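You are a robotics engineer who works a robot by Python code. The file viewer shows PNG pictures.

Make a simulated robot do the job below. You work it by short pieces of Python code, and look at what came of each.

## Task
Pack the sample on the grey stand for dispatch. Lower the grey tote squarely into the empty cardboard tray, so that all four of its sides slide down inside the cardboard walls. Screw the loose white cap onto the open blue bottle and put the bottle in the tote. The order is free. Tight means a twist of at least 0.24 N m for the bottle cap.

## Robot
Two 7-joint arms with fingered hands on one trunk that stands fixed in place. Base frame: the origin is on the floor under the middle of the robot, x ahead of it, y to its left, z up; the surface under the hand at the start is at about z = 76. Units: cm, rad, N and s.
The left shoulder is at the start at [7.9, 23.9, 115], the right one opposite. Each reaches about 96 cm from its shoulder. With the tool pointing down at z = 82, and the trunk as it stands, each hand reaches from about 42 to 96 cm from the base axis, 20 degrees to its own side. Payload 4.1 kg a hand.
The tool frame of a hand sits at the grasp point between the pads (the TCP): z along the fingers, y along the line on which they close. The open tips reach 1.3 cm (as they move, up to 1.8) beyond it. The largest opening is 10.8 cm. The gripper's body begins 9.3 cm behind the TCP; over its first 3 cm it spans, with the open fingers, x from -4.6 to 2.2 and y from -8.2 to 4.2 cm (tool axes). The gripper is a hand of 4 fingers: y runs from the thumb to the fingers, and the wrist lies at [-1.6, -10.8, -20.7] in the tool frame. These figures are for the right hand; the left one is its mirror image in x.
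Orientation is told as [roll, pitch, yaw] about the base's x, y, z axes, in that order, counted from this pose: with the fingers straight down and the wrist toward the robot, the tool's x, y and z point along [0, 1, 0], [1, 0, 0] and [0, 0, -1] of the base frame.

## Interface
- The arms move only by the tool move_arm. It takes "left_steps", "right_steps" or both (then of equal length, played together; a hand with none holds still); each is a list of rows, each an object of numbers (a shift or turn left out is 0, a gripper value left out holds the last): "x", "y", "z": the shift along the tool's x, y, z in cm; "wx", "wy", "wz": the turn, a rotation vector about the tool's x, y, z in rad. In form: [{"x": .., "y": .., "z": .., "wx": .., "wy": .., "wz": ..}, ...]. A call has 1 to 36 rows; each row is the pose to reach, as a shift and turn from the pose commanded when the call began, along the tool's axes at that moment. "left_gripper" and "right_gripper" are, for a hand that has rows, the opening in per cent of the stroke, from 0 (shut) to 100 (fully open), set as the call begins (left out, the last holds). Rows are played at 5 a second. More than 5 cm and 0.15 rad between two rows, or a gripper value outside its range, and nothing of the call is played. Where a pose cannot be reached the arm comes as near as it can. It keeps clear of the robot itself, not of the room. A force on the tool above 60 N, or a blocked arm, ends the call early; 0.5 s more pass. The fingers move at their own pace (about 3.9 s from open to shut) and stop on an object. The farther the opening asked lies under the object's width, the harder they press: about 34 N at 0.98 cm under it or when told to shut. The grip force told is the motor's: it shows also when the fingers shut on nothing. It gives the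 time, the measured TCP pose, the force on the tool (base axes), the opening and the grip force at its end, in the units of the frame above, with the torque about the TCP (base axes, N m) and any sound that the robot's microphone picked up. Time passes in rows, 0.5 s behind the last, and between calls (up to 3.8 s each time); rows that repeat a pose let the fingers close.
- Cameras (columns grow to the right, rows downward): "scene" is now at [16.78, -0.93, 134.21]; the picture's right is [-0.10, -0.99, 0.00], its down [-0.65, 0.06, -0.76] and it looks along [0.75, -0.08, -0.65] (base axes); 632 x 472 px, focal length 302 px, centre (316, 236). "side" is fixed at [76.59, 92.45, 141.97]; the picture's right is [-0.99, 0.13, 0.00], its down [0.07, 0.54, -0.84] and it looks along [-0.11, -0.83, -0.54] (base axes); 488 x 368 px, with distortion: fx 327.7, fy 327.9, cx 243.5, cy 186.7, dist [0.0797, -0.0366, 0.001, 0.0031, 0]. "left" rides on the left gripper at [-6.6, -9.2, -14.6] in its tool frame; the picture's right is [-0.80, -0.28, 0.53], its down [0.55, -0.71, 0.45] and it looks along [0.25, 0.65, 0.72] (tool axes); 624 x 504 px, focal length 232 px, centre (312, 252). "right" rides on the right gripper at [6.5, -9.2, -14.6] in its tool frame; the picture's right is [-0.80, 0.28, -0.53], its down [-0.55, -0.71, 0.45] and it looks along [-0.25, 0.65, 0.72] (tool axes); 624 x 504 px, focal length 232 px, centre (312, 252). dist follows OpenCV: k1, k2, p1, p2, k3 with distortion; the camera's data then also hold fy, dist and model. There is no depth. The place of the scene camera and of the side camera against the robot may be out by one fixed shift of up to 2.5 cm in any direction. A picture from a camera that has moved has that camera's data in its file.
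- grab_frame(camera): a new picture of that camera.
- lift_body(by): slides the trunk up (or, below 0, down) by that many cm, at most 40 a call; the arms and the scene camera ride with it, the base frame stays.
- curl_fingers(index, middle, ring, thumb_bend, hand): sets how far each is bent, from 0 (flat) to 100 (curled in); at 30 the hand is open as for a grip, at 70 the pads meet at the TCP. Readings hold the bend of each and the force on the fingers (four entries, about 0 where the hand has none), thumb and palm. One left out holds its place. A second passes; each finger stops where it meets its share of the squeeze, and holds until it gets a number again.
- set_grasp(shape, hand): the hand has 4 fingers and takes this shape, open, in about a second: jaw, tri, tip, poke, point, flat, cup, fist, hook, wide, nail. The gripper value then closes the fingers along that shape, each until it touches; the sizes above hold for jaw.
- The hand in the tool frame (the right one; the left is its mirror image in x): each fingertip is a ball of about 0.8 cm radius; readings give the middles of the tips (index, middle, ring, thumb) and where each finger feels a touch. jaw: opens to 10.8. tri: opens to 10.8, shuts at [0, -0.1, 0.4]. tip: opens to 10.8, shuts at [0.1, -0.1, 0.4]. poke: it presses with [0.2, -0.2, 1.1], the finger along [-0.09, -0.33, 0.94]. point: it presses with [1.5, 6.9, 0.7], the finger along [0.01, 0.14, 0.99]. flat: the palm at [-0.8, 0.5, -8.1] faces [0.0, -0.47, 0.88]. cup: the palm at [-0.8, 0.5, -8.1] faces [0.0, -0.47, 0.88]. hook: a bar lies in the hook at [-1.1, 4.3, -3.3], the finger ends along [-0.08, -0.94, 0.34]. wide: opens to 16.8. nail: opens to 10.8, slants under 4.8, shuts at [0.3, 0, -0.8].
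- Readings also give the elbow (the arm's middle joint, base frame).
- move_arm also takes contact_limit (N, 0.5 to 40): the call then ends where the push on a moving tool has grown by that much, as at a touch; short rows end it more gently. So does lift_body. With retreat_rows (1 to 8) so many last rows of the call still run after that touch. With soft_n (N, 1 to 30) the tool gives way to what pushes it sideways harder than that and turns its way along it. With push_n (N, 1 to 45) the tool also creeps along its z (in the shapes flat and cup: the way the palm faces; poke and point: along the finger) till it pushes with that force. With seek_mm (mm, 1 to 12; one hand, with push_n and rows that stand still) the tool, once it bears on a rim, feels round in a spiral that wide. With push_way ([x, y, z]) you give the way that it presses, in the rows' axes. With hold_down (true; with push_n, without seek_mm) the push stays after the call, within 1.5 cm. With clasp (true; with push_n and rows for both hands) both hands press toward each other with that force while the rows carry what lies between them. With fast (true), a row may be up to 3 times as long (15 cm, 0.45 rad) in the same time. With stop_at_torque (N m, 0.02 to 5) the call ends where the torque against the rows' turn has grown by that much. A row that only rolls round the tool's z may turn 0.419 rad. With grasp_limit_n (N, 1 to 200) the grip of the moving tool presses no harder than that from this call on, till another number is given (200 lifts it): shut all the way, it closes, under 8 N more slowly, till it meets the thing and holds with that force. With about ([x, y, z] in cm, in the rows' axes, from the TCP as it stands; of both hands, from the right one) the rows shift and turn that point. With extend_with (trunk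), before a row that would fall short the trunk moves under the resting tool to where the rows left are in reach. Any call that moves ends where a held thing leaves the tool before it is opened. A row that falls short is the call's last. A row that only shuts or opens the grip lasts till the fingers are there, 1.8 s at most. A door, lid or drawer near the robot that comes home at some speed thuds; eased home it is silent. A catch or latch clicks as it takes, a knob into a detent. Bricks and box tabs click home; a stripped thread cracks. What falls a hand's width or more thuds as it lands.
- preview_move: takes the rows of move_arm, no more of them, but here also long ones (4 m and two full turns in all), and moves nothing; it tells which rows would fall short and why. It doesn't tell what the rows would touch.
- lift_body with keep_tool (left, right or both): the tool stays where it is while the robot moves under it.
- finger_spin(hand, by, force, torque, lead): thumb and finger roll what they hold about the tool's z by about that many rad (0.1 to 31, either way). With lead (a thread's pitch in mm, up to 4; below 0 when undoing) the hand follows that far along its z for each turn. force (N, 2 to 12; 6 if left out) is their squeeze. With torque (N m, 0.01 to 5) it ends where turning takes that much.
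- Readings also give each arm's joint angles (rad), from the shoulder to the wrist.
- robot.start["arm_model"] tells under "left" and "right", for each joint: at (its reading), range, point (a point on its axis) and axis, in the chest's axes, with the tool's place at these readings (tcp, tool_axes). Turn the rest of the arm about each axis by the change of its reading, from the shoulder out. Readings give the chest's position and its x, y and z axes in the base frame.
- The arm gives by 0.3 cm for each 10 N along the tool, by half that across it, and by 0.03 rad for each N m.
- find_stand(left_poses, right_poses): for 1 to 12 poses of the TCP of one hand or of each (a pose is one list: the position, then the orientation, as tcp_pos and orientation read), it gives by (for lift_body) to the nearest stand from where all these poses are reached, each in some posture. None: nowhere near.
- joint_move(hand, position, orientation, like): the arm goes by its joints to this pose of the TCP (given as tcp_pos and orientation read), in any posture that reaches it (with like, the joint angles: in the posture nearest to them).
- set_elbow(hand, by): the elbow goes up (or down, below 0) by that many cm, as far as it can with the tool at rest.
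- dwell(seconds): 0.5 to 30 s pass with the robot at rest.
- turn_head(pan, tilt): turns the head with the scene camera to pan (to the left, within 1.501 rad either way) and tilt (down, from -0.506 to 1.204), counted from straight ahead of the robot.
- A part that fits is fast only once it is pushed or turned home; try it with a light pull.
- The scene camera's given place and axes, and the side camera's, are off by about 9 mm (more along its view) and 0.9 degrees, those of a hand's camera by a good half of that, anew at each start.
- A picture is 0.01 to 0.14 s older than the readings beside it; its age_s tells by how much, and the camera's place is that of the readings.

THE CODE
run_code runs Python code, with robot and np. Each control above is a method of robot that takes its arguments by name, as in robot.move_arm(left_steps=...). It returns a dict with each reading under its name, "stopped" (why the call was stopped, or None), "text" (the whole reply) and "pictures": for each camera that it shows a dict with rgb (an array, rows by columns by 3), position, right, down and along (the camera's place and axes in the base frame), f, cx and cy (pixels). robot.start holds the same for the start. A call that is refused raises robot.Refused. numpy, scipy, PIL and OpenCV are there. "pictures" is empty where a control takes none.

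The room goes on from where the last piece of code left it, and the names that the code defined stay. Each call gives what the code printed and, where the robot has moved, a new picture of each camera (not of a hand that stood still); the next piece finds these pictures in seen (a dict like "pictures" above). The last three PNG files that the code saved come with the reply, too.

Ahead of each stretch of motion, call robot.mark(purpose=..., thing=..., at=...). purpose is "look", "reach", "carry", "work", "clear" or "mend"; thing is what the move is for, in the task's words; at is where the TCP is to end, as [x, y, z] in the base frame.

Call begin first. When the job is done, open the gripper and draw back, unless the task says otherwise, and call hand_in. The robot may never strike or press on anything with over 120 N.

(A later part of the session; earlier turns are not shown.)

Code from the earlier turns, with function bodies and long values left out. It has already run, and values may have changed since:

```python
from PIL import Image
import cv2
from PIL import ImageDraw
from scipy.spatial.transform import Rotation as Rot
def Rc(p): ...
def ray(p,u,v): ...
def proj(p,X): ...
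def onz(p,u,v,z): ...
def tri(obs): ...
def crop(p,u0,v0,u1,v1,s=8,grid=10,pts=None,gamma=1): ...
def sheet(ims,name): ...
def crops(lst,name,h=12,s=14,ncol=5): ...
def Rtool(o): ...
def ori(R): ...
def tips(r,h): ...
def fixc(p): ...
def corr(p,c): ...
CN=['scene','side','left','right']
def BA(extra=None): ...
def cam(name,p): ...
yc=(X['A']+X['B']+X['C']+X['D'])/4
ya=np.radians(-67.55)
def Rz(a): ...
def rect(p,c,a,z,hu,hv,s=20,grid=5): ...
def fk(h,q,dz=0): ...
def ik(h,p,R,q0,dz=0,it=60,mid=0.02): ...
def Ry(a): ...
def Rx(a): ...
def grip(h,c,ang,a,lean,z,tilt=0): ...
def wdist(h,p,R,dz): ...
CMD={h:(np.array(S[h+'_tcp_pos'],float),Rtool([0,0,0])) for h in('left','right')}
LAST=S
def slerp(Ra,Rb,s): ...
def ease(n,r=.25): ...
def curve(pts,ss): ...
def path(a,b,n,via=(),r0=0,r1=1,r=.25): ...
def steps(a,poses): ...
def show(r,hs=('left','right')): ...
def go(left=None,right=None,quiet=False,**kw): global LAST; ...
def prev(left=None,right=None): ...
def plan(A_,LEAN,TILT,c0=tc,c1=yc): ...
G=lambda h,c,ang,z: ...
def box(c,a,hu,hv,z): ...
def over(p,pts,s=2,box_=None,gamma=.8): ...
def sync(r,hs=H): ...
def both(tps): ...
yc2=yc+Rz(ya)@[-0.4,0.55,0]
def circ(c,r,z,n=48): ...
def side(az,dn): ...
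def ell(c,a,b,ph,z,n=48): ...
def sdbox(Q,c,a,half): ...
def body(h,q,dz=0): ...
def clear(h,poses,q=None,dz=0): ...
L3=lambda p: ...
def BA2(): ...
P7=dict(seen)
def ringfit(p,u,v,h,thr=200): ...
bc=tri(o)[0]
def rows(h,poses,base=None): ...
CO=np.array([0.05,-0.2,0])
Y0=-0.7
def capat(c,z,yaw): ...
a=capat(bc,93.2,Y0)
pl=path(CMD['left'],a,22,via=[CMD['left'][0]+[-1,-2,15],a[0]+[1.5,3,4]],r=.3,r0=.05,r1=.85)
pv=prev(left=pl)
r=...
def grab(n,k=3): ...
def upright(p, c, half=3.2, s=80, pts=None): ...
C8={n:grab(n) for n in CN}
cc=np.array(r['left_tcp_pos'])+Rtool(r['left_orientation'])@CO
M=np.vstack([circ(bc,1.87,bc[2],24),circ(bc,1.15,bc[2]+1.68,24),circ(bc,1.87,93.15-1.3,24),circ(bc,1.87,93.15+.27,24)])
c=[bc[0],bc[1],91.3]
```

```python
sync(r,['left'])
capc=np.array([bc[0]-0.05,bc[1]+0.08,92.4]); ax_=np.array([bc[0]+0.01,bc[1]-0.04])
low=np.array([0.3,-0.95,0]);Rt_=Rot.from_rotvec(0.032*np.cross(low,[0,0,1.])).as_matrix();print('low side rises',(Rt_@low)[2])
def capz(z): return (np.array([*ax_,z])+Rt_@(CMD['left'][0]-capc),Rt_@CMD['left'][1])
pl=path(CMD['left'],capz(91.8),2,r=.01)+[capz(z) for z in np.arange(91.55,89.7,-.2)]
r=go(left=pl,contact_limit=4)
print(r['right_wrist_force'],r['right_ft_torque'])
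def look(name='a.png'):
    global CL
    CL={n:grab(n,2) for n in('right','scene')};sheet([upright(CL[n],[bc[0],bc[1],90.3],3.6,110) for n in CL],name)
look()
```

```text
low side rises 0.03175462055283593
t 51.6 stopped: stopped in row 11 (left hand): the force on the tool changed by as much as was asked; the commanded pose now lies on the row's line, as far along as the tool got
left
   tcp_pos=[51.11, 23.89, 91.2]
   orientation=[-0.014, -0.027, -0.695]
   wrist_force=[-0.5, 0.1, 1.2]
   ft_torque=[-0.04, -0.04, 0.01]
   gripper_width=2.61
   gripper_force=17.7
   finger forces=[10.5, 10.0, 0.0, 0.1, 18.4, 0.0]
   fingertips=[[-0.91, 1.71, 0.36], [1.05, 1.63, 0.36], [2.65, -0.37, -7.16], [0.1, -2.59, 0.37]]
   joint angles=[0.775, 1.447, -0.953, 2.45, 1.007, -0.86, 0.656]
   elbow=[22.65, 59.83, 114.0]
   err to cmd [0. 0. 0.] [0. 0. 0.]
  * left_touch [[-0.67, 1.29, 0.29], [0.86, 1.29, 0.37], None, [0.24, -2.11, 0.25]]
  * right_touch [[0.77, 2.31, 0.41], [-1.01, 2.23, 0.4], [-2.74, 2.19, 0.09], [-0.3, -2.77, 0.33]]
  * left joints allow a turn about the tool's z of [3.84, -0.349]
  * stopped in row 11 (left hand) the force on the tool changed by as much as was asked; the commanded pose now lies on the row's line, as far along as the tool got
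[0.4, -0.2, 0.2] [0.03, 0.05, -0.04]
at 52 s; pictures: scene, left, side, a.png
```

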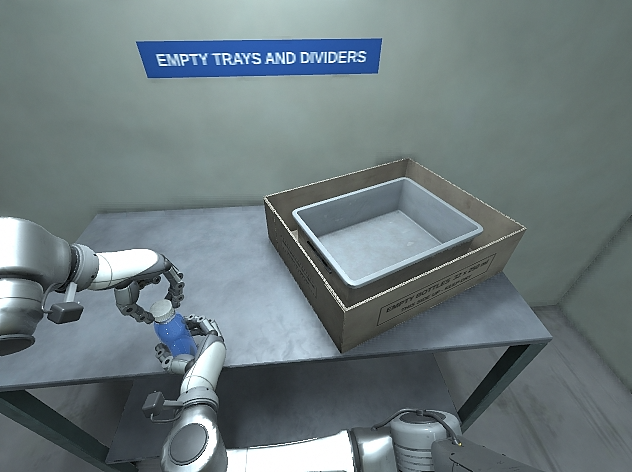

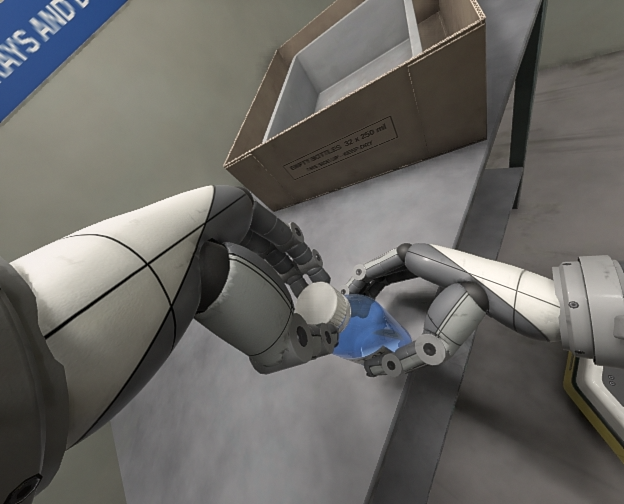

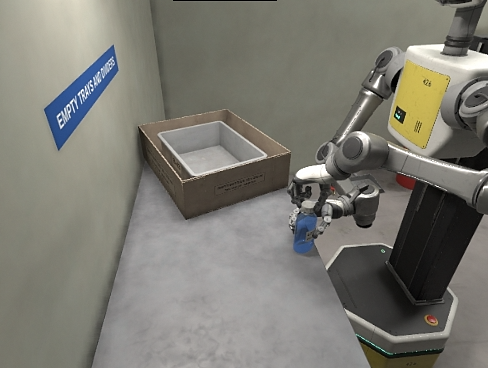

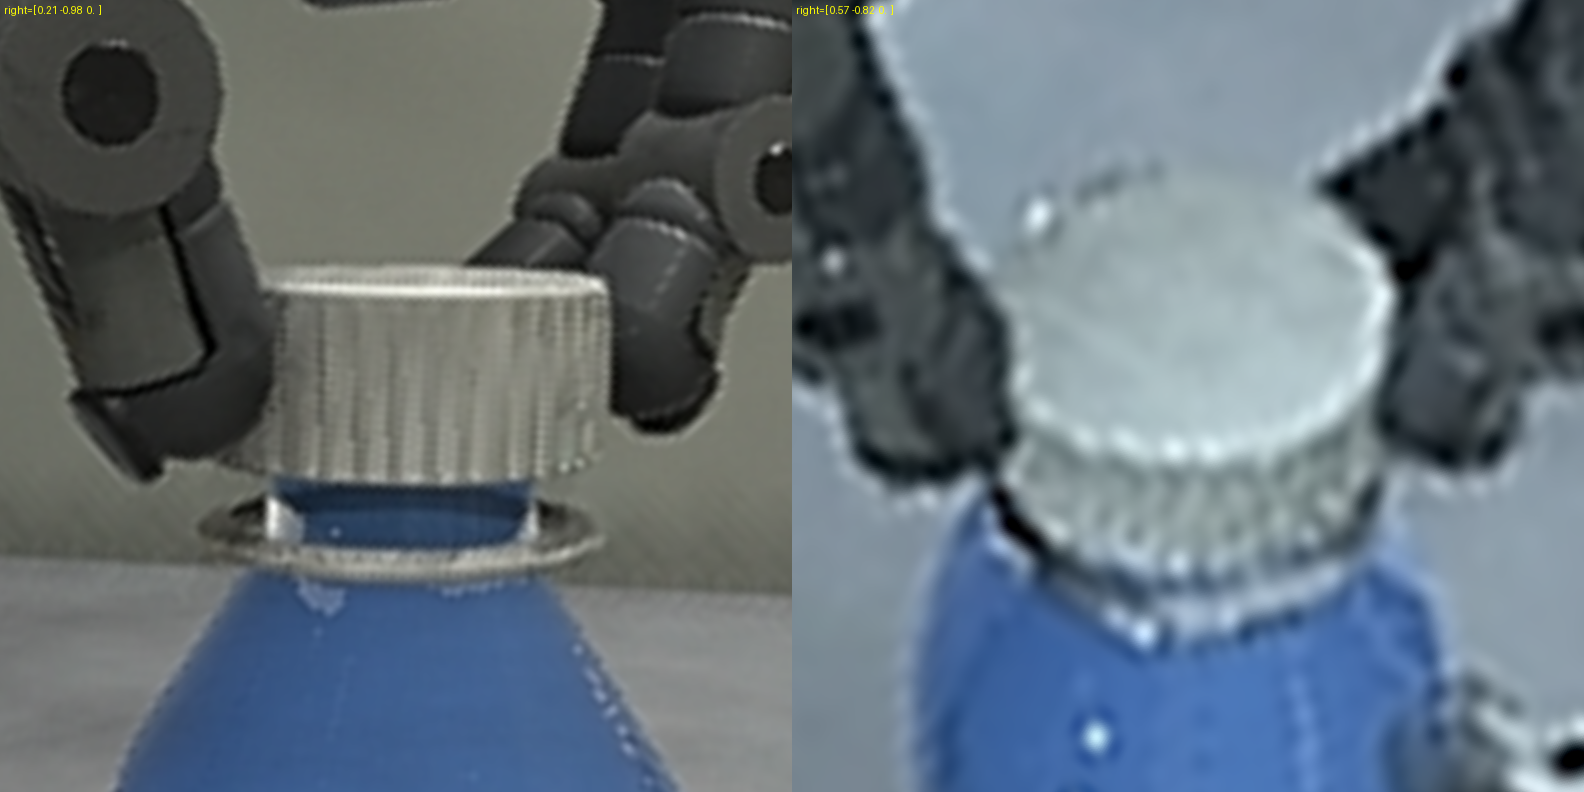

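```python
CO=np.array([0.13,-0.33,0.5])
def turn(tot,n,r_=.12,dz=0):
    p,R=CMD['left'];c=p+R@CO
    return [(c+Rz(-tot*s)@(p-c)+[0,0,dz*s],Rz(-tot*s)@R) for s in ease(n,r_)]
pl=turn(3.35,27);print(steps(CMD['left'],pl));pv=prev(left=pl)
if 'every row is in reach' in pv['text']:
    robot.mark(purpose='work',thing='white cap',at=L3(pl[-1][0]))
    r=go(left=pl,push_n=4,stop_at_torque=0.3)
    print(r['right_wrist_force'],r['right_ft_torque'],r['right_tcp_pos']);print('planned',pl[-1][0],ori(pl[-1][1]));look()
```

```text
(np.float64(0.05), 0.141)
every row is in reach
left fingertips at the last pose, as now bent (base frame): [[50.6, 26.5, 90.7], [49.1, 25.4, 90.7], [49.1, 22.4, 98.1], [52.4, 22.5, 90.7]]
t 57.5 stopped: None
left
   tcp_pos=[50.96, 24.61, 90.95]
   orientation=[-0.011, -0.031, 2.236]
   wrist_force=[-2.2, 0.6, 3.7]
   ft_torque=[0.08, 0.01, 0.03]
   gripper_width=2.64
   gripper_force=18.2
   finger forces=[10.6, 11.5, 0.0, 0.0, 17.0, 0.0]
   fingertips=[[-1.04, 1.66, 0.42], [0.8, 1.8, 0.35], [2.65, -0.37, -7.16], [0.1, -2.59, 0.37]]
   joint angles=[1.407, 0.948, -1.363, 2.059, 1.88, -2.032, -2.595]
   elbow=[41.14, 44.23, 118.07]
   err to cmd [0. 0. 0.] [0. 0. 0.]
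  * left_touch [[-0.65, 1.27, 0.36], [0.67, 1.46, 0.46], None, [0.22, -2.11, 0.28]]
  * right_touch [[0.87, 2.27, 0.42], [-1.03, 2.3, 0.39], [-2.75, 2.15, 0.07], [-0.28, -2.87, 0.29]]
  * left joints allow a turn about the tool's z of [0.524, -3.665]
[2.9, -0.9, -0.1] [-0.03, 0.03, -0.05] [51.28, 24.11, 82.58]
planned [50.847 24.512 91.2  ] [-0.014 -0.027  2.238]
at 58 s; pictures: scene, left, side, a.png
```

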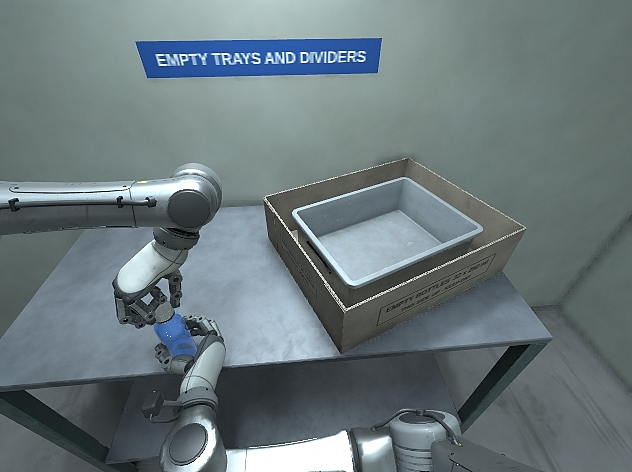

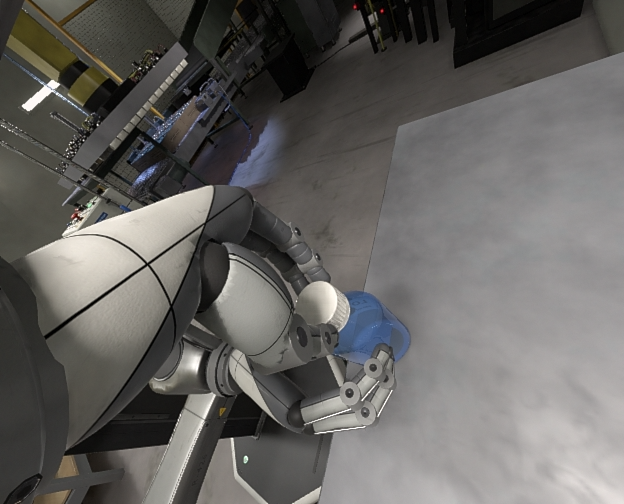

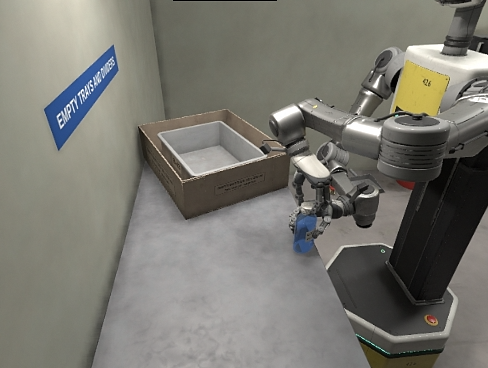

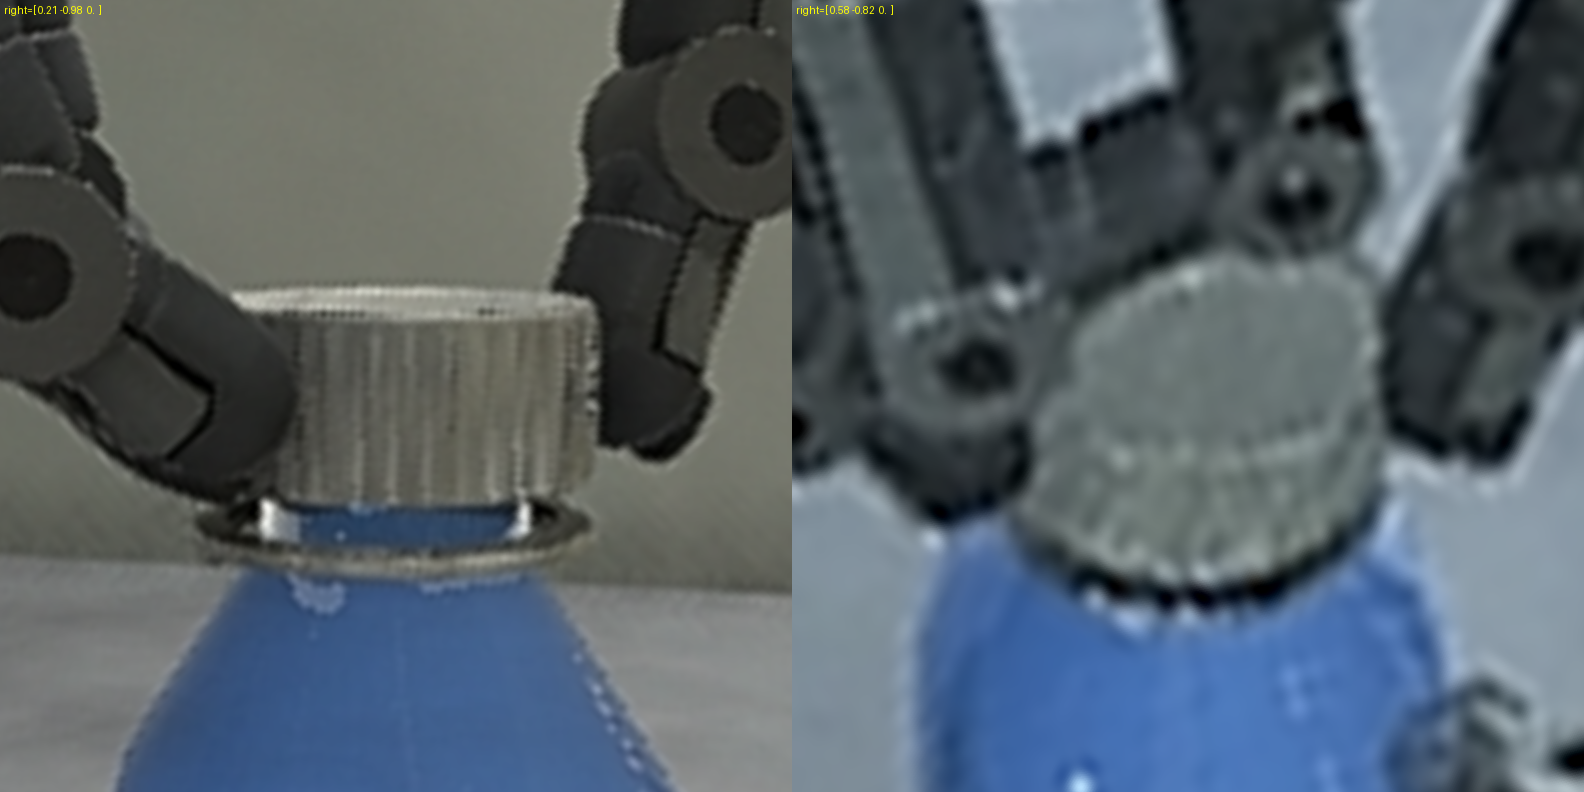

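```python
robot.mark(purpose='work',thing='white cap',at=L3([bc[0],bc[1],91]))
r=go(left=[CMD['left']],left_gripper=47,quiet=True);print(r['left_tcp_pos'],r['left_gripper_width'],r['left_wrist_force'],r['right_wrist_force'],r['stopped'])
sync(r,['left'])
def back(tot,z,yaw):
    p,R=CMD['left'];v=np.array([.08,.16,.24]+[.28]*int(round((tot-.99)/.28))+[.2,.135,.11,.065]);k=(v>.15);v[k]*=(tot-v[~k].sum())/v[k].sum()
    an=np.cumsum(v);ps=[(p,R@Rz(-a)) for a in an]
    Re=Rtool([0,0,yaw]);pe=np.array([*ax_,z])-Re@[CO[0],CO[1],0];dR=Rot.from_matrix(Re@ps[-1][1].T).as_rotvec()
    for i,s in zip((-3,-2,-1),(.33,.67,1)): ps[i]=(p+(pe-p)*s,Rot.from_rotvec(dR*s).as_matrix()@ps[i][1])
    return ps
CO=np.array([0.1,-0.3,0.5])
pl=back(3.35,91.0,-0.7);pv=prev(left=pl)
if r['left_gripper_width']>4.6 and 'every row is in reach' in pv['text']:
    r=go(left=pl);look()
```

```text
[50.92, 24.64, 90.96] 5.12 [0.2, 0.5, 0.5] [-1.1, 0.2, 0.3] None
every row is in reach
left fingertips at the last pose, as now bent (base frame): [[53.0, 21.0, 90.4], [54.3, 22.4, 90.4], [52.4, 26.4, 96.8], [48.8, 26.3, 90.5]]
t 63.7 stopped: None
left
   tcp_pos=[51.2, 23.93, 90.87]
   orientation=[-0.002, -0.002, -0.704]
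   wrist_force=[0.1, 0.2, -0.5]
   ft_torque=[-0.01, -0.01, 0.0]
   gripper_width=5.12
   gripper_force=0.0
   finger forces=[0.1, 0.0, 0.1, 0.1, 0.1, 0.0]
   fingertips=[[-0.93, 3.33, 0.41], [0.9, 3.31, 0.47], [2.64, -0.8, -6.01], [0.31, -3.42, 0.38]]
   joint angles=[1.422, 1.527, -1.775, 2.44, 0.826, -0.595, 0.888]
   elbow=[24.74, 57.82, 124.18]
   err to cmd [ 0.054 -0.056 -0.13 ] [-0.003 -0.    -0.004]
  * right_touch [[0.93, 2.3, 0.42], [-1.0, 2.22, 0.39], [-2.63, 2.19, 0.11], [-0.27, -2.81, 0.31]]
  * left joints allow a turn about the tool's z of [0.349, -0.873]
at 64 s; pictures: scene, left, side, a.png
```

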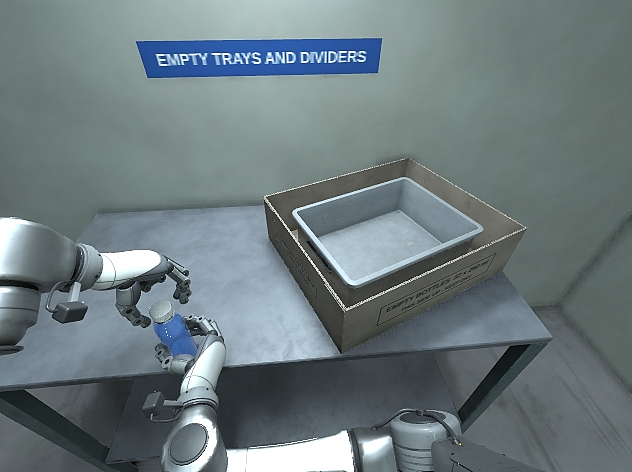

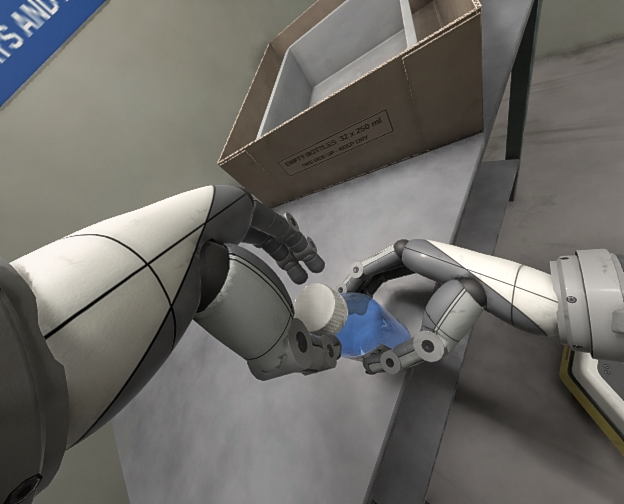

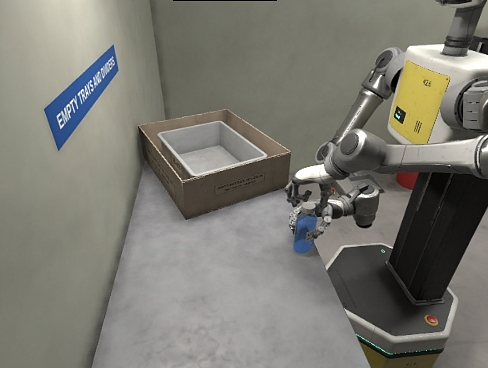

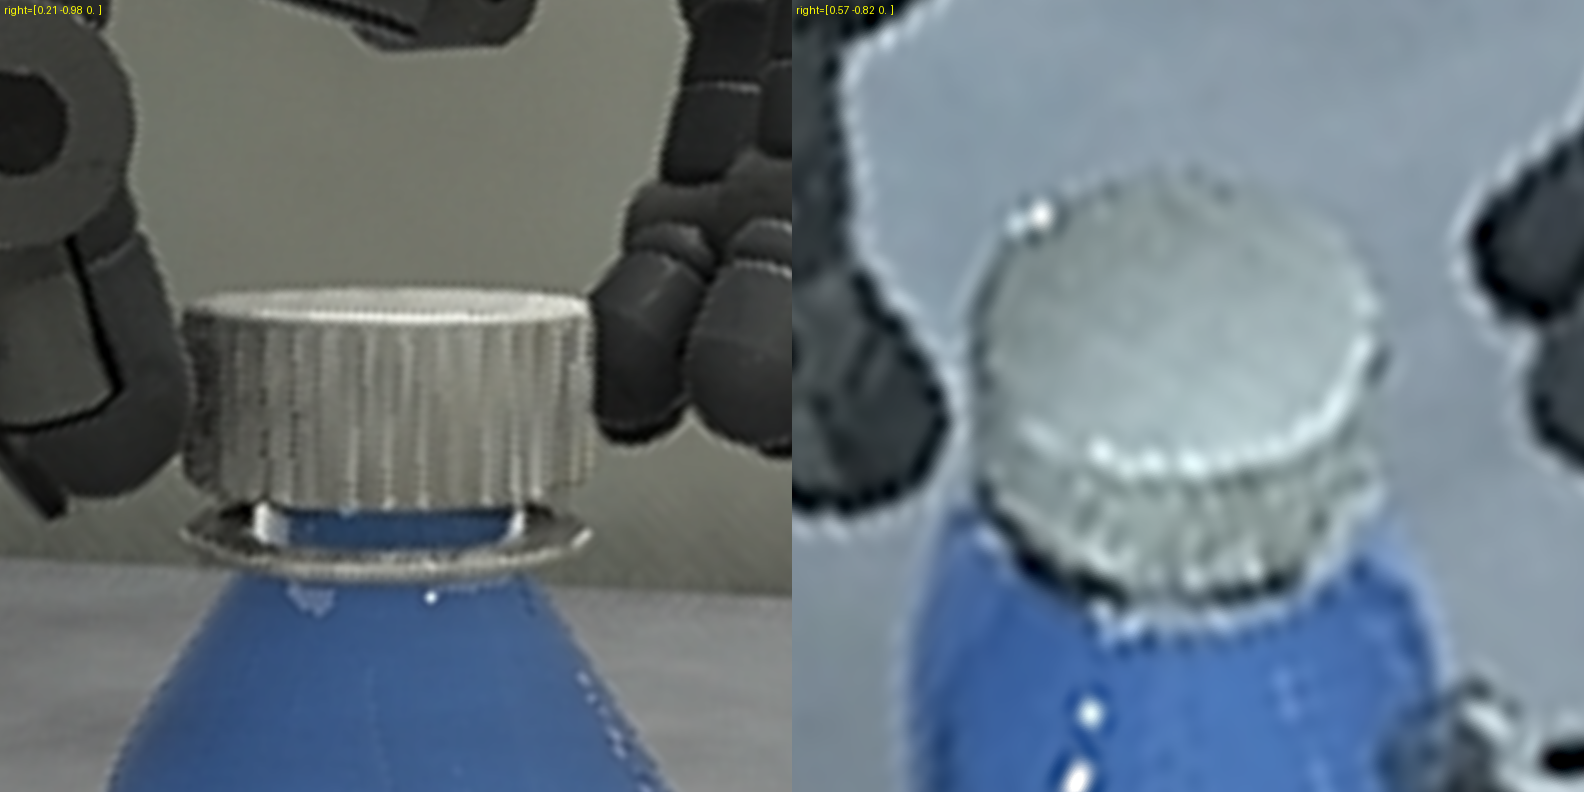

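```python
sync(r,['left'])
ax_=np.array([50.93,24.38])
g2=(np.array([*ax_,90.95])-CMD['left'][1]@[CO[0],CO[1],0],CMD['left'][1])
sv=CMD['left'];CMD['left']=g2;pl=turn(3.2,34,.06);CMD['left']=sv
prev(left=[g2]+pl)
q=LAST['left_joint angles']
for p,R in pl[::2]:
    q,e=ik('left',p,R,q);print(ori(R)[2].round(2),round(e,2),q.round(2),fk('left',q)[2][3].round(0))
```

```text
every row is in reach
left fingertips at the last pose, as now bent (base frame): [[49.1, 27.6, 90.5], [47.7, 26.2, 90.5], [49.5, 22.1, 96.9], [53.0, 22.1, 90.6]]
-0.72 0.0 [ 1.43  1.53 -1.79  2.43  0.86 -0.57  0.84] [ 25.  58. 124.]
-0.9 0.01 [ 1.53  1.53 -1.87  2.39  1.09 -0.47  0.51] [ 25.  57. 126.]
-1.1 0.0 [ 1.66  1.49 -1.95  2.34  1.5  -0.42  0.03] [ 26.  56. 128.]
-1.3 0.01 [ 1.68  1.46 -1.9   2.26  1.92 -0.49 -0.47] [ 27.  55. 128.]
-1.5 0.0 [ 1.62  1.43 -1.78  2.17  2.16 -0.64 -0.82] [ 28.  55. 127.]
-1.7 0.02 [ 1.58  1.39 -1.7   2.09  2.28 -0.8  -1.07] [ 30.  54. 126.]
-1.9 0.01 [ 1.55  1.34 -1.65  2.02  2.35 -0.94 -1.26] [ 31.  53. 126.]
-2.1 0.01 [ 1.54  1.29 -1.61  1.96  2.38 -1.08 -1.43] [ 33.  52. 125.]
-2.3 0.0 [ 1.53  1.24 -1.59  1.91  2.39 -1.21 -1.58] [ 34.  51. 124.]
-2.5 0.0 [ 1.53  1.19 -1.58  1.87  2.37 -1.33 -1.71] [ 36.  50. 124.]
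-2.7 0.0 [ 1.54  1.14 -1.57  1.85  2.35 -1.44 -1.84] [ 37.  49. 124.]
-2.9 0.0 [ 1.54  1.1  -1.56  1.85  2.31 -1.53 -1.97] [ 38.  48. 124.]
-3.1 0.0 [ 1.55  1.06 -1.56  1.85  2.27 -1.62 -2.09] [ 39.  46. 123.]
2.98 0.0 [ 1.55  1.03 -1.56  1.88  2.21 -1.68 -2.21] [ 40.  46. 123.]
2.78 0.0 [ 1.56  1.01 -1.56  1.91  2.14 -1.74 -2.34] [ 40.  45. 123.]
2.58 0.0 [ 1.56  0.99 -1.57  1.96  2.06 -1.79 -2.46] [ 41.  44. 123.]
2.41 0.0 [ 1.57  0.98 -1.57  2.01  1.99 -1.82 -2.56] [ 41.  44. 123.]
at 64 s; pictures: scene, side
```

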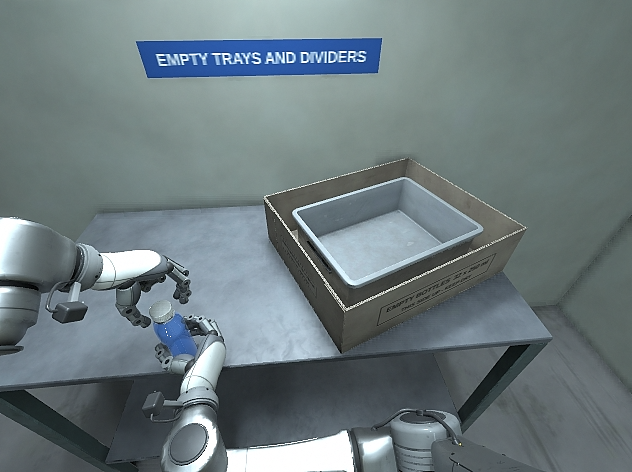

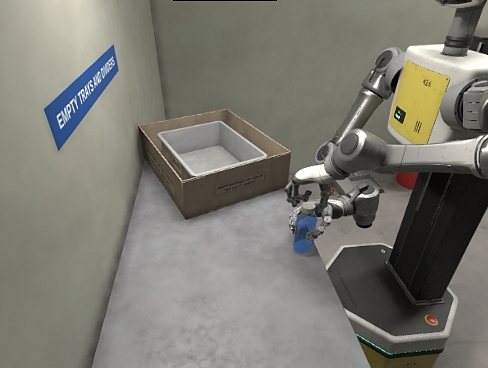

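```python
r=go(left=[g2]*7,left_gripper=0,grasp_limit_n=22)
print(r['right_wrist_force'],r['right_ft_torque'])
if r['left_gripper_force']>16 and 2.2<r['left_gripper_width']<3.2:
    T=np.array([t for t in r['left_touch'] if t]);print(T)
    pl=turn(3.2,34,.06)
    r=go(left=pl,push_n=3,stop_at_torque=0.29)
    print(r['right_wrist_force'],r['right_ft_torque'],r['right_tcp_pos']);look()
```

```text
t 65.6 stopped: None
left
   tcp_pos=[51.07, 24.14, 91.04]
   orientation=[-0.002, -0.001, -0.704]
   wrist_force=[-0.5, 0.1, 0.3]
   ft_torque=[-0.02, 0.0, 0.0]
   gripper_width=3.03
   gripper_force=15.8
   finger forces=[5.2, 5.1, 0.1, 0.0, 9.8, 0.1]
   fingertips=[[-0.89, 1.93, 0.38], [0.88, 1.92, 0.44], [2.79, -0.67, -6.29], [0.12, -2.69, 0.31]]
   joint angles=[1.424, 1.536, -1.777, 2.442, 0.833, -0.592, 0.876]
   elbow=[24.14, 57.59, 123.89]
   err to cmd [-0.025  0.03   0.09 ] [-0.002  0.001 -0.004]
  * left_mean force [0.17, 0.06, -0.02]
  * left_touch [[-0.75, 1.32, 0.37], [0.83, 1.41, 0.37], None, [0.09, -2.12, 0.33]]
  * right_mean force [-0.29, 0.19, 0.21]
  * right_touch [[0.91, 2.26, 0.45], [-0.96, 2.25, 0.41], [-2.76, 2.18, 0.06], [-0.29, -2.82, 0.33]]
  * left joints allow a turn about the tool's z of [0.175, -0.698]
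[-0.3, 0.0, -0.8] [-0.03, 0.0, 0.03]
at 66 s; pictures: scene, left, side
```

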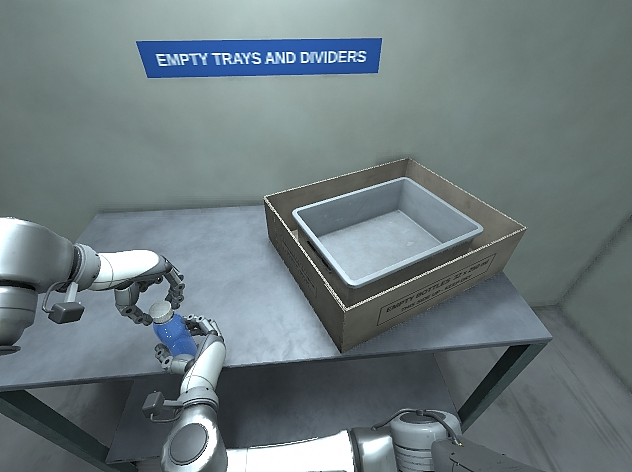

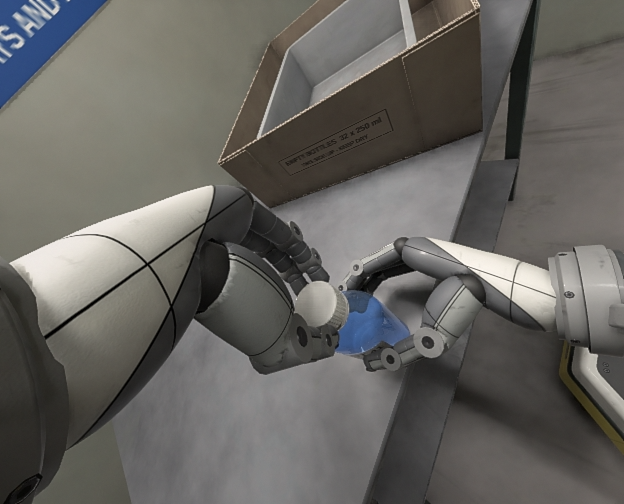

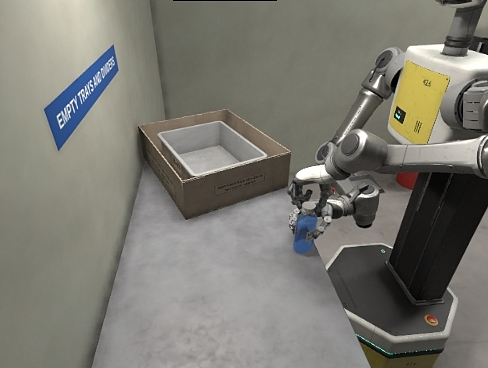

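```python
CO=np.array([0.08,-0.31,0.5])
pl=turn(3.2,34,.06)
r=go(left=pl,push_n=3,stop_at_torque=0.29)
print(r['right_wrist_force'],r['right_ft_torque'],r['right_tcp_pos']);look()
```

```text
t 69.3 stopped: stopped in row 15 (left hand): the torque grew by the amount asked; the commanded pose is now the measured one
left
   tcp_pos=[50.64, 24.13, 90.77]
   orientation=[0.005, -0.003, -2.006]
   wrist_force=[-0.8, 0.1, 0.1]
   ft_torque=[-0.04, -0.02, 0.16]
   gripper_width=2.62
   gripper_force=22.1
   finger forces=[9.7, 12.3, 0.0, 0.0, 20.2, 0.0]
   fingertips=[[-0.86, 1.85, 0.38], [1.02, 1.77, 0.39], [2.68, -0.46, -7.11], [0.22, -2.55, 0.24]]
   joint angles=[1.478, 1.325, -1.534, 2.007, 2.327, -1.042, -1.312]
   elbow=[31.77, 53.39, 123.78]
   err to cmd [0. 0. 0.] [0. 0. 0.]
  * left_touch [[-0.69, 1.41, 0.38], [0.84, 1.28, 0.36], None, [0.13, -2.05, 0.23]]
  * right_touch [[0.91, 2.15, 0.37], [-0.92, 2.26, 0.28], [-2.71, 2.15, 0.08], [-0.29, -2.97, 0.33]]
  * left joints allow a turn about the tool's z of [2.443, -0.698]
  * stopped in row 15 (left hand) the torque grew by the amount asked; the commanded pose is now the measured one
[-0.3, 0.4, -0.2] [0.02, -0.02, -0.19] [51.21, 24.08, 82.56]
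at 69 s; pictures: scene, left, side, a.png
```

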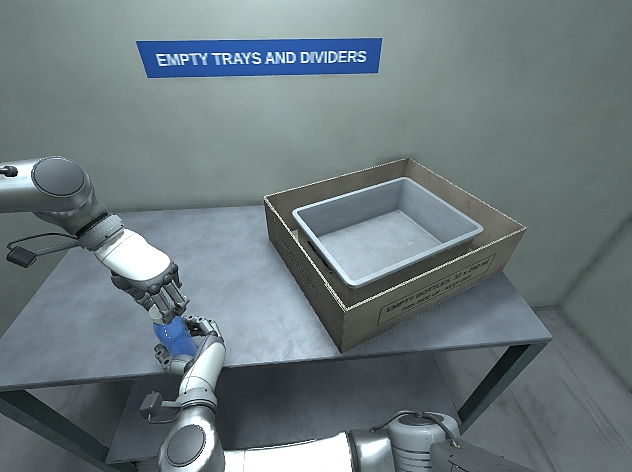

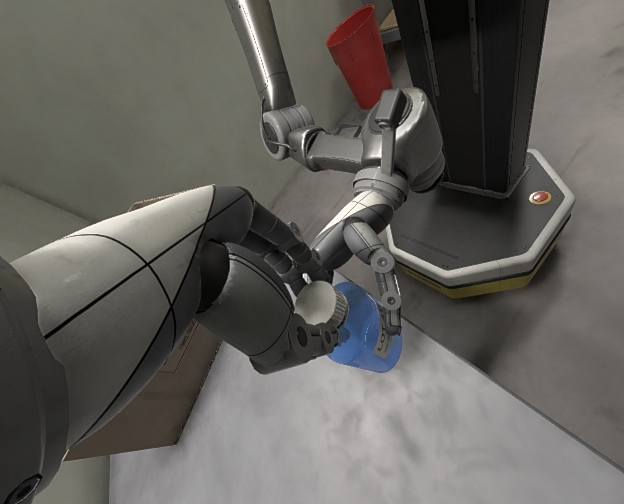

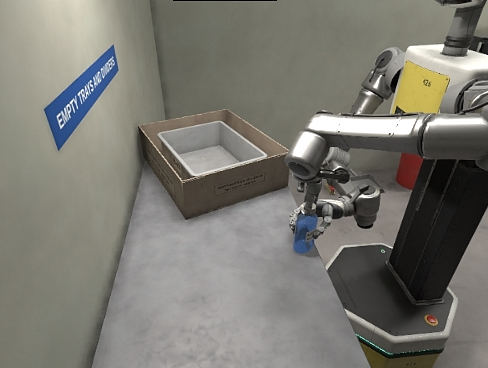

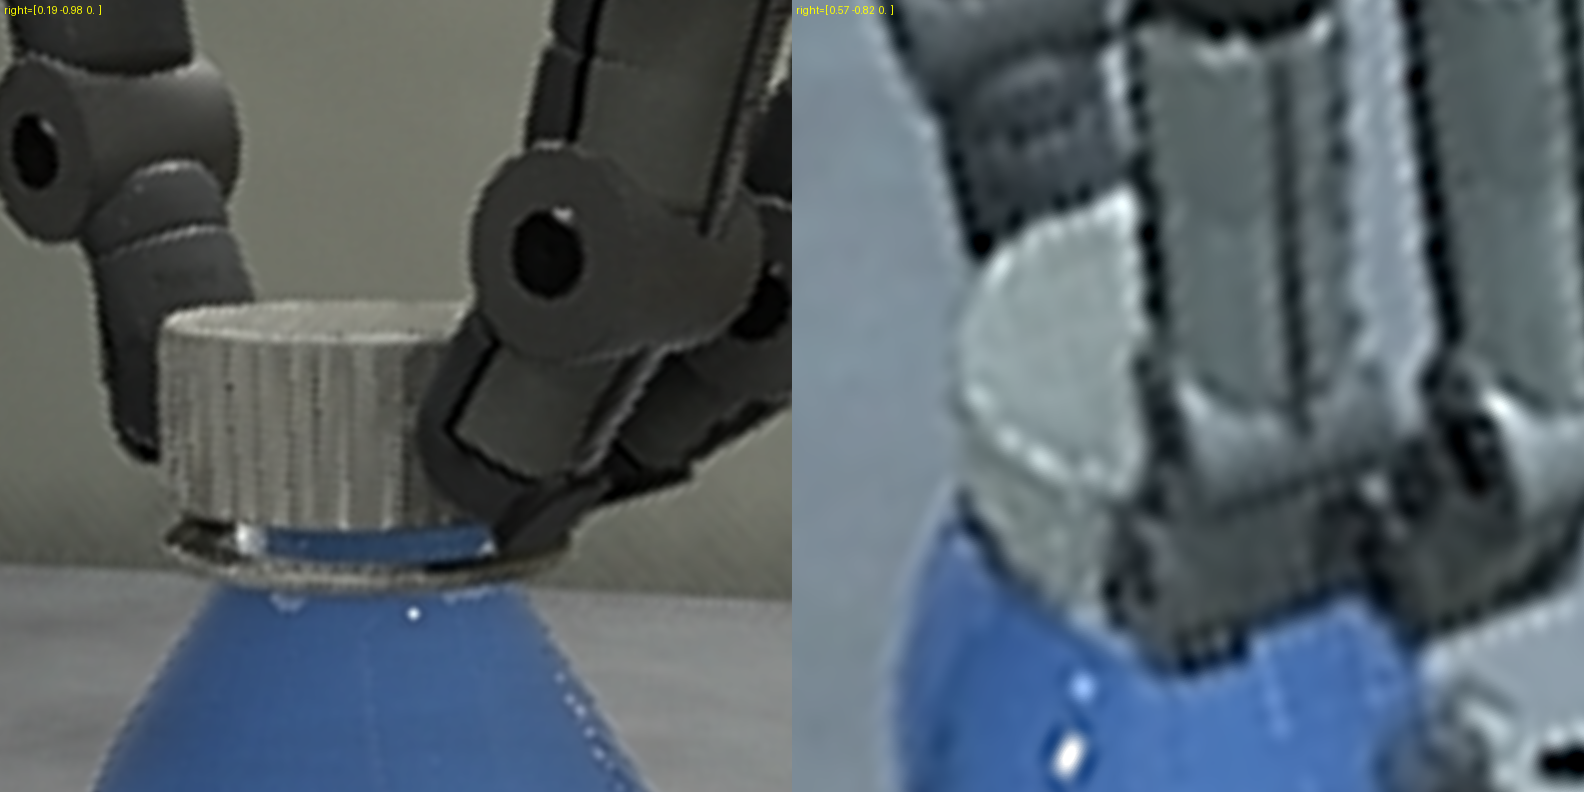

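```python
Pt=grab('right',1)
for i in range(3):
    pl=turn(0.05,3,.01);pl+=[pl[-1]]
    r=go(left=pl,stop_at_torque=0.3,quiet=True)
    print(r['stopped'],r['left_orientation'],r['left_ft_torque'],r['right_ft_torque'],r['left_wrist_force'],r['right_wrist_force'],r['left_touch'],r['right_touch'],[k for k in r if 'sound' in k or 'heard' in k])
    if r['stopped'] or (r['left_ft_torque'][2]-r['right_ft_torque'][2])/2>0.31: break
print(r['text']);look()
```

```text
None [0.005, -0.008, -2.058] [0.0, 0.02, 0.34] [0.04, 0.01, -0.3] [-0.4, -0.3, -0.1] [-0.1, 0.7, 0.4] [[-0.66, 1.41, 0.36], [0.76, 1.29, 0.43], None, [0.1, -2.12, 0.2]] [[0.8, 2.24, 0.43], [-0.93, 2.16, 0.31], [-2.79, 2.15, 0.12], [-0.28, -2.92, 0.3]] []
time_s: 70.6
left_tcp_pos: [50.66, 24.08, 90.77]
left_orientation: [0.005, -0.008, -2.058]
left_wrist_force: [-0.4, -0.3, -0.1]
left_ft_torque: [0.0, 0.02, 0.34]
left_gripper_width: 2.6
left_gripper_force: 22.3
left_shape: tri
left_bend: [62.0, 63.0, 100.0, 55.0]
left_finger forces: [9.7, 12.7, 0.1, 0.0, 20.6, 0.0]
left_fingertips: [[-0.86, 1.85, 0.38], [1.02, 1.77, 0.39], [2.68, -0.46, -7.11], [0.22, -2.55, 0.24]]
left_touch: [[-0.66, 1.41, 0.36], [0.76, 1.29, 0.43], -, [0.1, -2.12, 0.2]]
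left_joint angles: [1.471, 1.311, -1.522, 1.988, 2.337, -1.08, -1.354]
left_elbow: [32.19, 53.2, 123.54]
right_tcp_pos: [51.25, 24.09, 82.6]
right_orientation: [1.342, 0.0, -0.712]
right_wrist_force: [-0.1, 0.7, 0.4]
right_ft_torque: [0.04, 0.01, -0.3]
right_gripper_width: 4.35
right_gripper_force: 18.8
right_shape: jaw
right_bend: [56.0, 56.0, 56.0, 54.0]
right_finger forces: [11.5, 3.7, 2.8, 0.1, 18.1, 0.0]
right_fingertips: [[0.91, 2.66, 0.46], [-0.97, 2.74, 0.31], [-2.65, 2.69, 0.04], [-0.3, -3.36, 0.3]]
right_touch: [[0.8, 2.24, 0.43], [-0.93, 2.16, 0.31], [-2.79, 2.15, 0.12], [-0.28, -2.92, 0.3]]
right_joint angles: [0.564, -0.038, -1.433, 1.492, -0.86, -1.395, 2.979]
right_elbow: [27.14, -17.25, 82.17]
left joints allow a turn about the tool's z of: [2.443, -0.873]
trunk travel left (down, up): [-65.4, 28.6]
chest position: [0.42, 0.23, 114.63]
chest axes: [[1.0, 0.0, -0.0035], [0.0, 1.0, -0.0019], [0.0035, 0.0019, 1.0]]
head pan, tilt: [-0.099, 0.709]
at 71 s; pictures: scene, side, a.png
```

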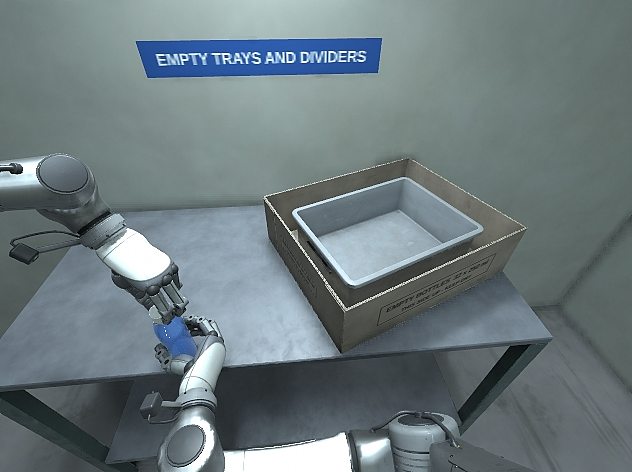

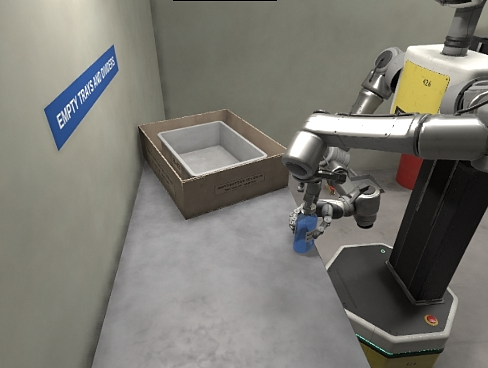

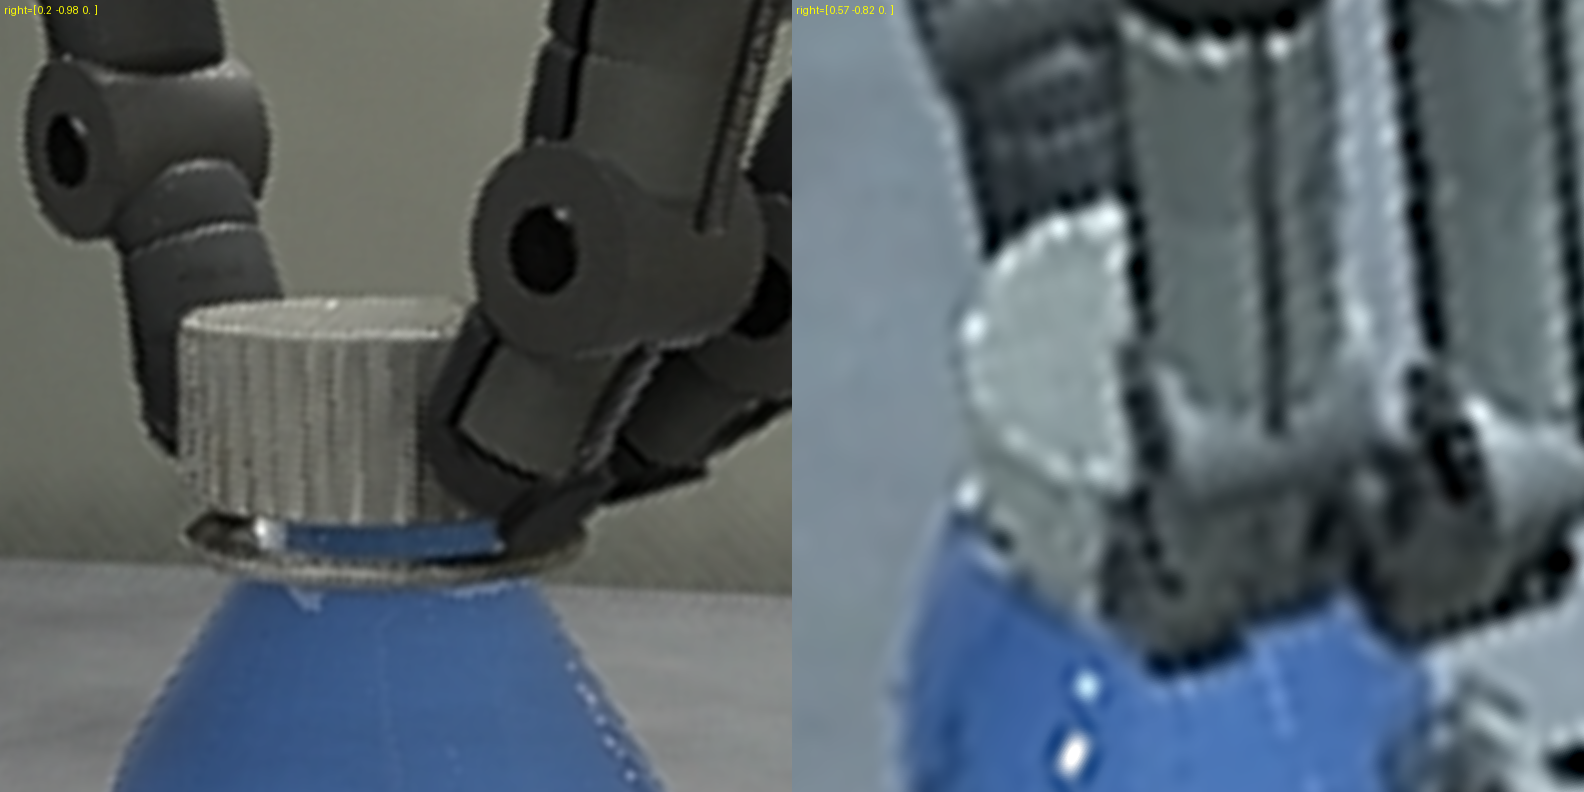

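```python
CMD['right']=(np.array(r['right_tcp_pos']),CMD['right'][1]);sync(r,['left'])
tgt=yc2+Rz(ya)@[-4,-1,0];print(tgt)
p0=CMD['left'][0]
Rlev=Rot.from_rotvec([0,0,1.15]).as_matrix()@CMD['left'][1]
eB=(np.array([tgt[0],tgt[1],94.0]),Rlev)
pl=path(CMD['left'],eB,32,via=[p0+[0,0,16],np.array([58,11,112]),np.array([68,-8,112]),eB[0]+[0,0,15]],r=.22,r0=.14,r1=.75)
eR2=(CMD['right'][0]-9*CMD['right'][1][:,2]+[0,-1,1],CMD['right'][1])
pr=path(CMD['right'],eR2,10,r=.35);pr+=[pr[-1]]*(len(pl)-len(pr))
print(steps(CMD['left'],pl))
for p,R in pl[::2]: print(p.round(1),'u',((p-yc)@Rz(ya))[0].round(1),'bottom',(p[2]-14.85).round(1))
clear('left',pl);clear('right',pr[:10])
pv=prev(left=pl+[(eB[0]-[0,0,3],eB[1])],right=pr+[pr[-1]])
```

```text
[ 74.126 -19.478  90.829]
(np.float64(3.05), 0.076)
[50.7 24.1 91. ] u -53.6 bottom 76.1
[50.7 24.1 92.7] u -53.6 bottom 77.9
[50.8 23.9 96.2] u -53.4 bottom 81.3
[ 51.2  23.1 101.3] u -52.5 bottom 86.4
[ 52.5  20.8 106.8] u -49.9 bottom 91.9
[ 55.   16.3 109.8] u -44.8 bottom 95.0
[ 57.9  11.1 111.2] u -38.8 bottom 96.4
[ 60.8   5.7 111.9] u -32.8 bottom 97.0
[ 63.6   0.3 112. ] u -26.7 bottom 97.1
[ 66.5  -5.  111.8] u -20.7 bottom 96.9
[ 69.3 -10.4 111.2] u -14.6 bottom 96.3
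[ 72.  -15.6 109.6] u -8.8 bottom 94.7
[ 73.5 -18.4 104.5] u -5.6 bottom 89.7
[ 74.  -19.3  99.4] u -4.7 bottom 84.6
[ 74.1 -19.5  96. ] u -4.4 bottom 81.1
[ 74.1 -19.5  94.2] u -4.4 bottom 79.4
left {('bottle', 'fing'): (0.6, 0), ('tray', 'fing'): (1.6, 31)} q [ 1.88  0.19 -1.9   1.07  1.98 -0.51  0.29]
right {('table', 'palm'): (3.9, 0), ('bottle', 'palm'): (2.1, 0), ('table', 'fing'): (2.2, 0), ('bottle', 'fing'): (0.9, 0)} q [ 0.46  0.13 -1.47  1.84 -0.92 -1.49  2.84]
every row is in reach
left fingertips at the last pose, as now bent (base frame): [[74.1, -21.7, 90.5], [75.6, -20.5, 90.5], [75.5, -17.7, 98.0], [72.3, -17.5, 90.6]]
right fingertips at the last pose, as now bent (base frame): [[48.0, 15.2, 86.4], [47.7, 14.8, 84.6], [47.2, 14.3, 82.9], [43.1, 18.9, 85.2]]
at 71 s; pictures: scene, side
```

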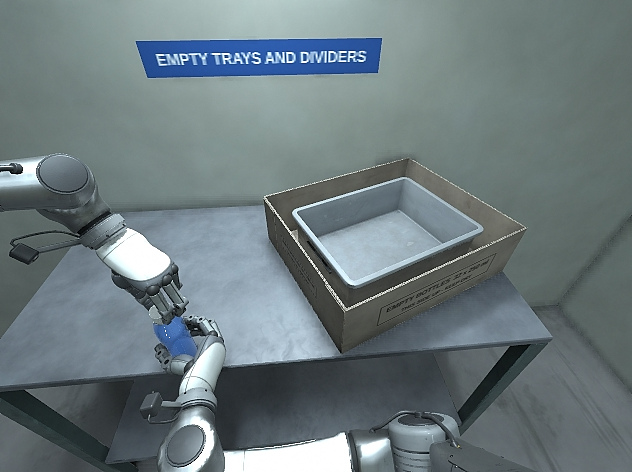

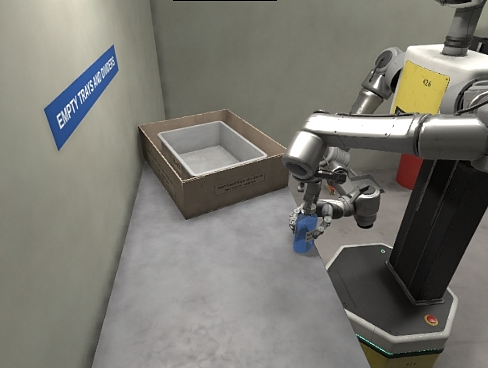

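```python
robot.mark(purpose='clear',thing='blue bottle',at=L3(eR2[0]))
r=go(right=[CMD['right']]+pr[:10],right_gripper=80)
print(r['left_wrist_force'],r['left_ft_torque'],r['left_tcp_pos'],r['left_orientation'])
if not r['stopped'] and r['right_gripper_width']>8:
    robot.mark(purpose='carry',thing='blue bottle',at=L3([tgt[0],tgt[1],91.5]))
    r=go(left=pl)
```

```text
t 74.5 stopped: None
right
   tcp_pos=[45.49, 16.51, 85.57]
   orientation=[1.344, -0.003, -0.705]
   wrist_force=[-0.2, 0.6, 0.5]
   ft_torque=[0.03, -0.03, 0.0]
   gripper_width=8.58
   gripper_force=0.1
   finger forces=[0.0, 0.1, 0.0, 0.0, 0.1, 0.0]
   fingertips=[[0.93, 5.01, 0.41], [-0.87, 5.12, 0.27], [-2.76, 5.12, 0.11], [-0.53, -5.08, 0.28]]
   joint angles=[0.463, 0.131, -1.478, 1.85, -0.923, -1.504, 2.845]
   elbow=[24.94, -24.53, 80.49]
   err to cmd [-0.123  0.138 -0.055] [-0.002 -0.002 -0.007]
  * left_touch [[-0.67, 1.29, 0.45], [0.8, 1.37, 0.48], None, [0.12, -2.14, 0.23]]
  * right joints allow a turn about the tool's z of [0.873, -4.189]
[0.6, -0.3, 1.1] [-0.02, 0.0, 0.02] [50.65, 24.09, 90.78] [0.003, -0.006, -2.067]
t 82.2 stopped: None
left
   tcp_pos=[73.9, -19.73, 93.89]
   orientation=[0.003, -0.003, -0.921]
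   wrist_force=[-0.7, 0.7, -0.8]
   ft_torque=[0.0, 0.02, -0.01]
   gripper_width=2.71
   gripper_force=15.2
   finger forces=[5.5, 7.6, 0.1, 0.1, 13.6, 0.0]
   fingertips=[[-1.1, 1.78, 0.47], [1.0, 1.81, 0.42], [2.68, -0.46, -7.11], [0.18, -2.59, 0.33]]
   joint angles=[1.895, 0.19, -1.909, 1.1, 1.972, -0.503, 0.298]
   elbow=[45.42, 13.21, 125.96]
   err to cmd [-0.226 -0.252 -0.11 ] [-0.001  0.002 -0.015]
  * left_touch [[-0.66, 1.42, 0.35], [0.9, 1.36, 0.36], None, [0.09, -2.09, 0.2]]
  * left joints allow a turn about the tool's z of [0.524, -0.175]
at 82 s; pictures: scene, right, left, side
```

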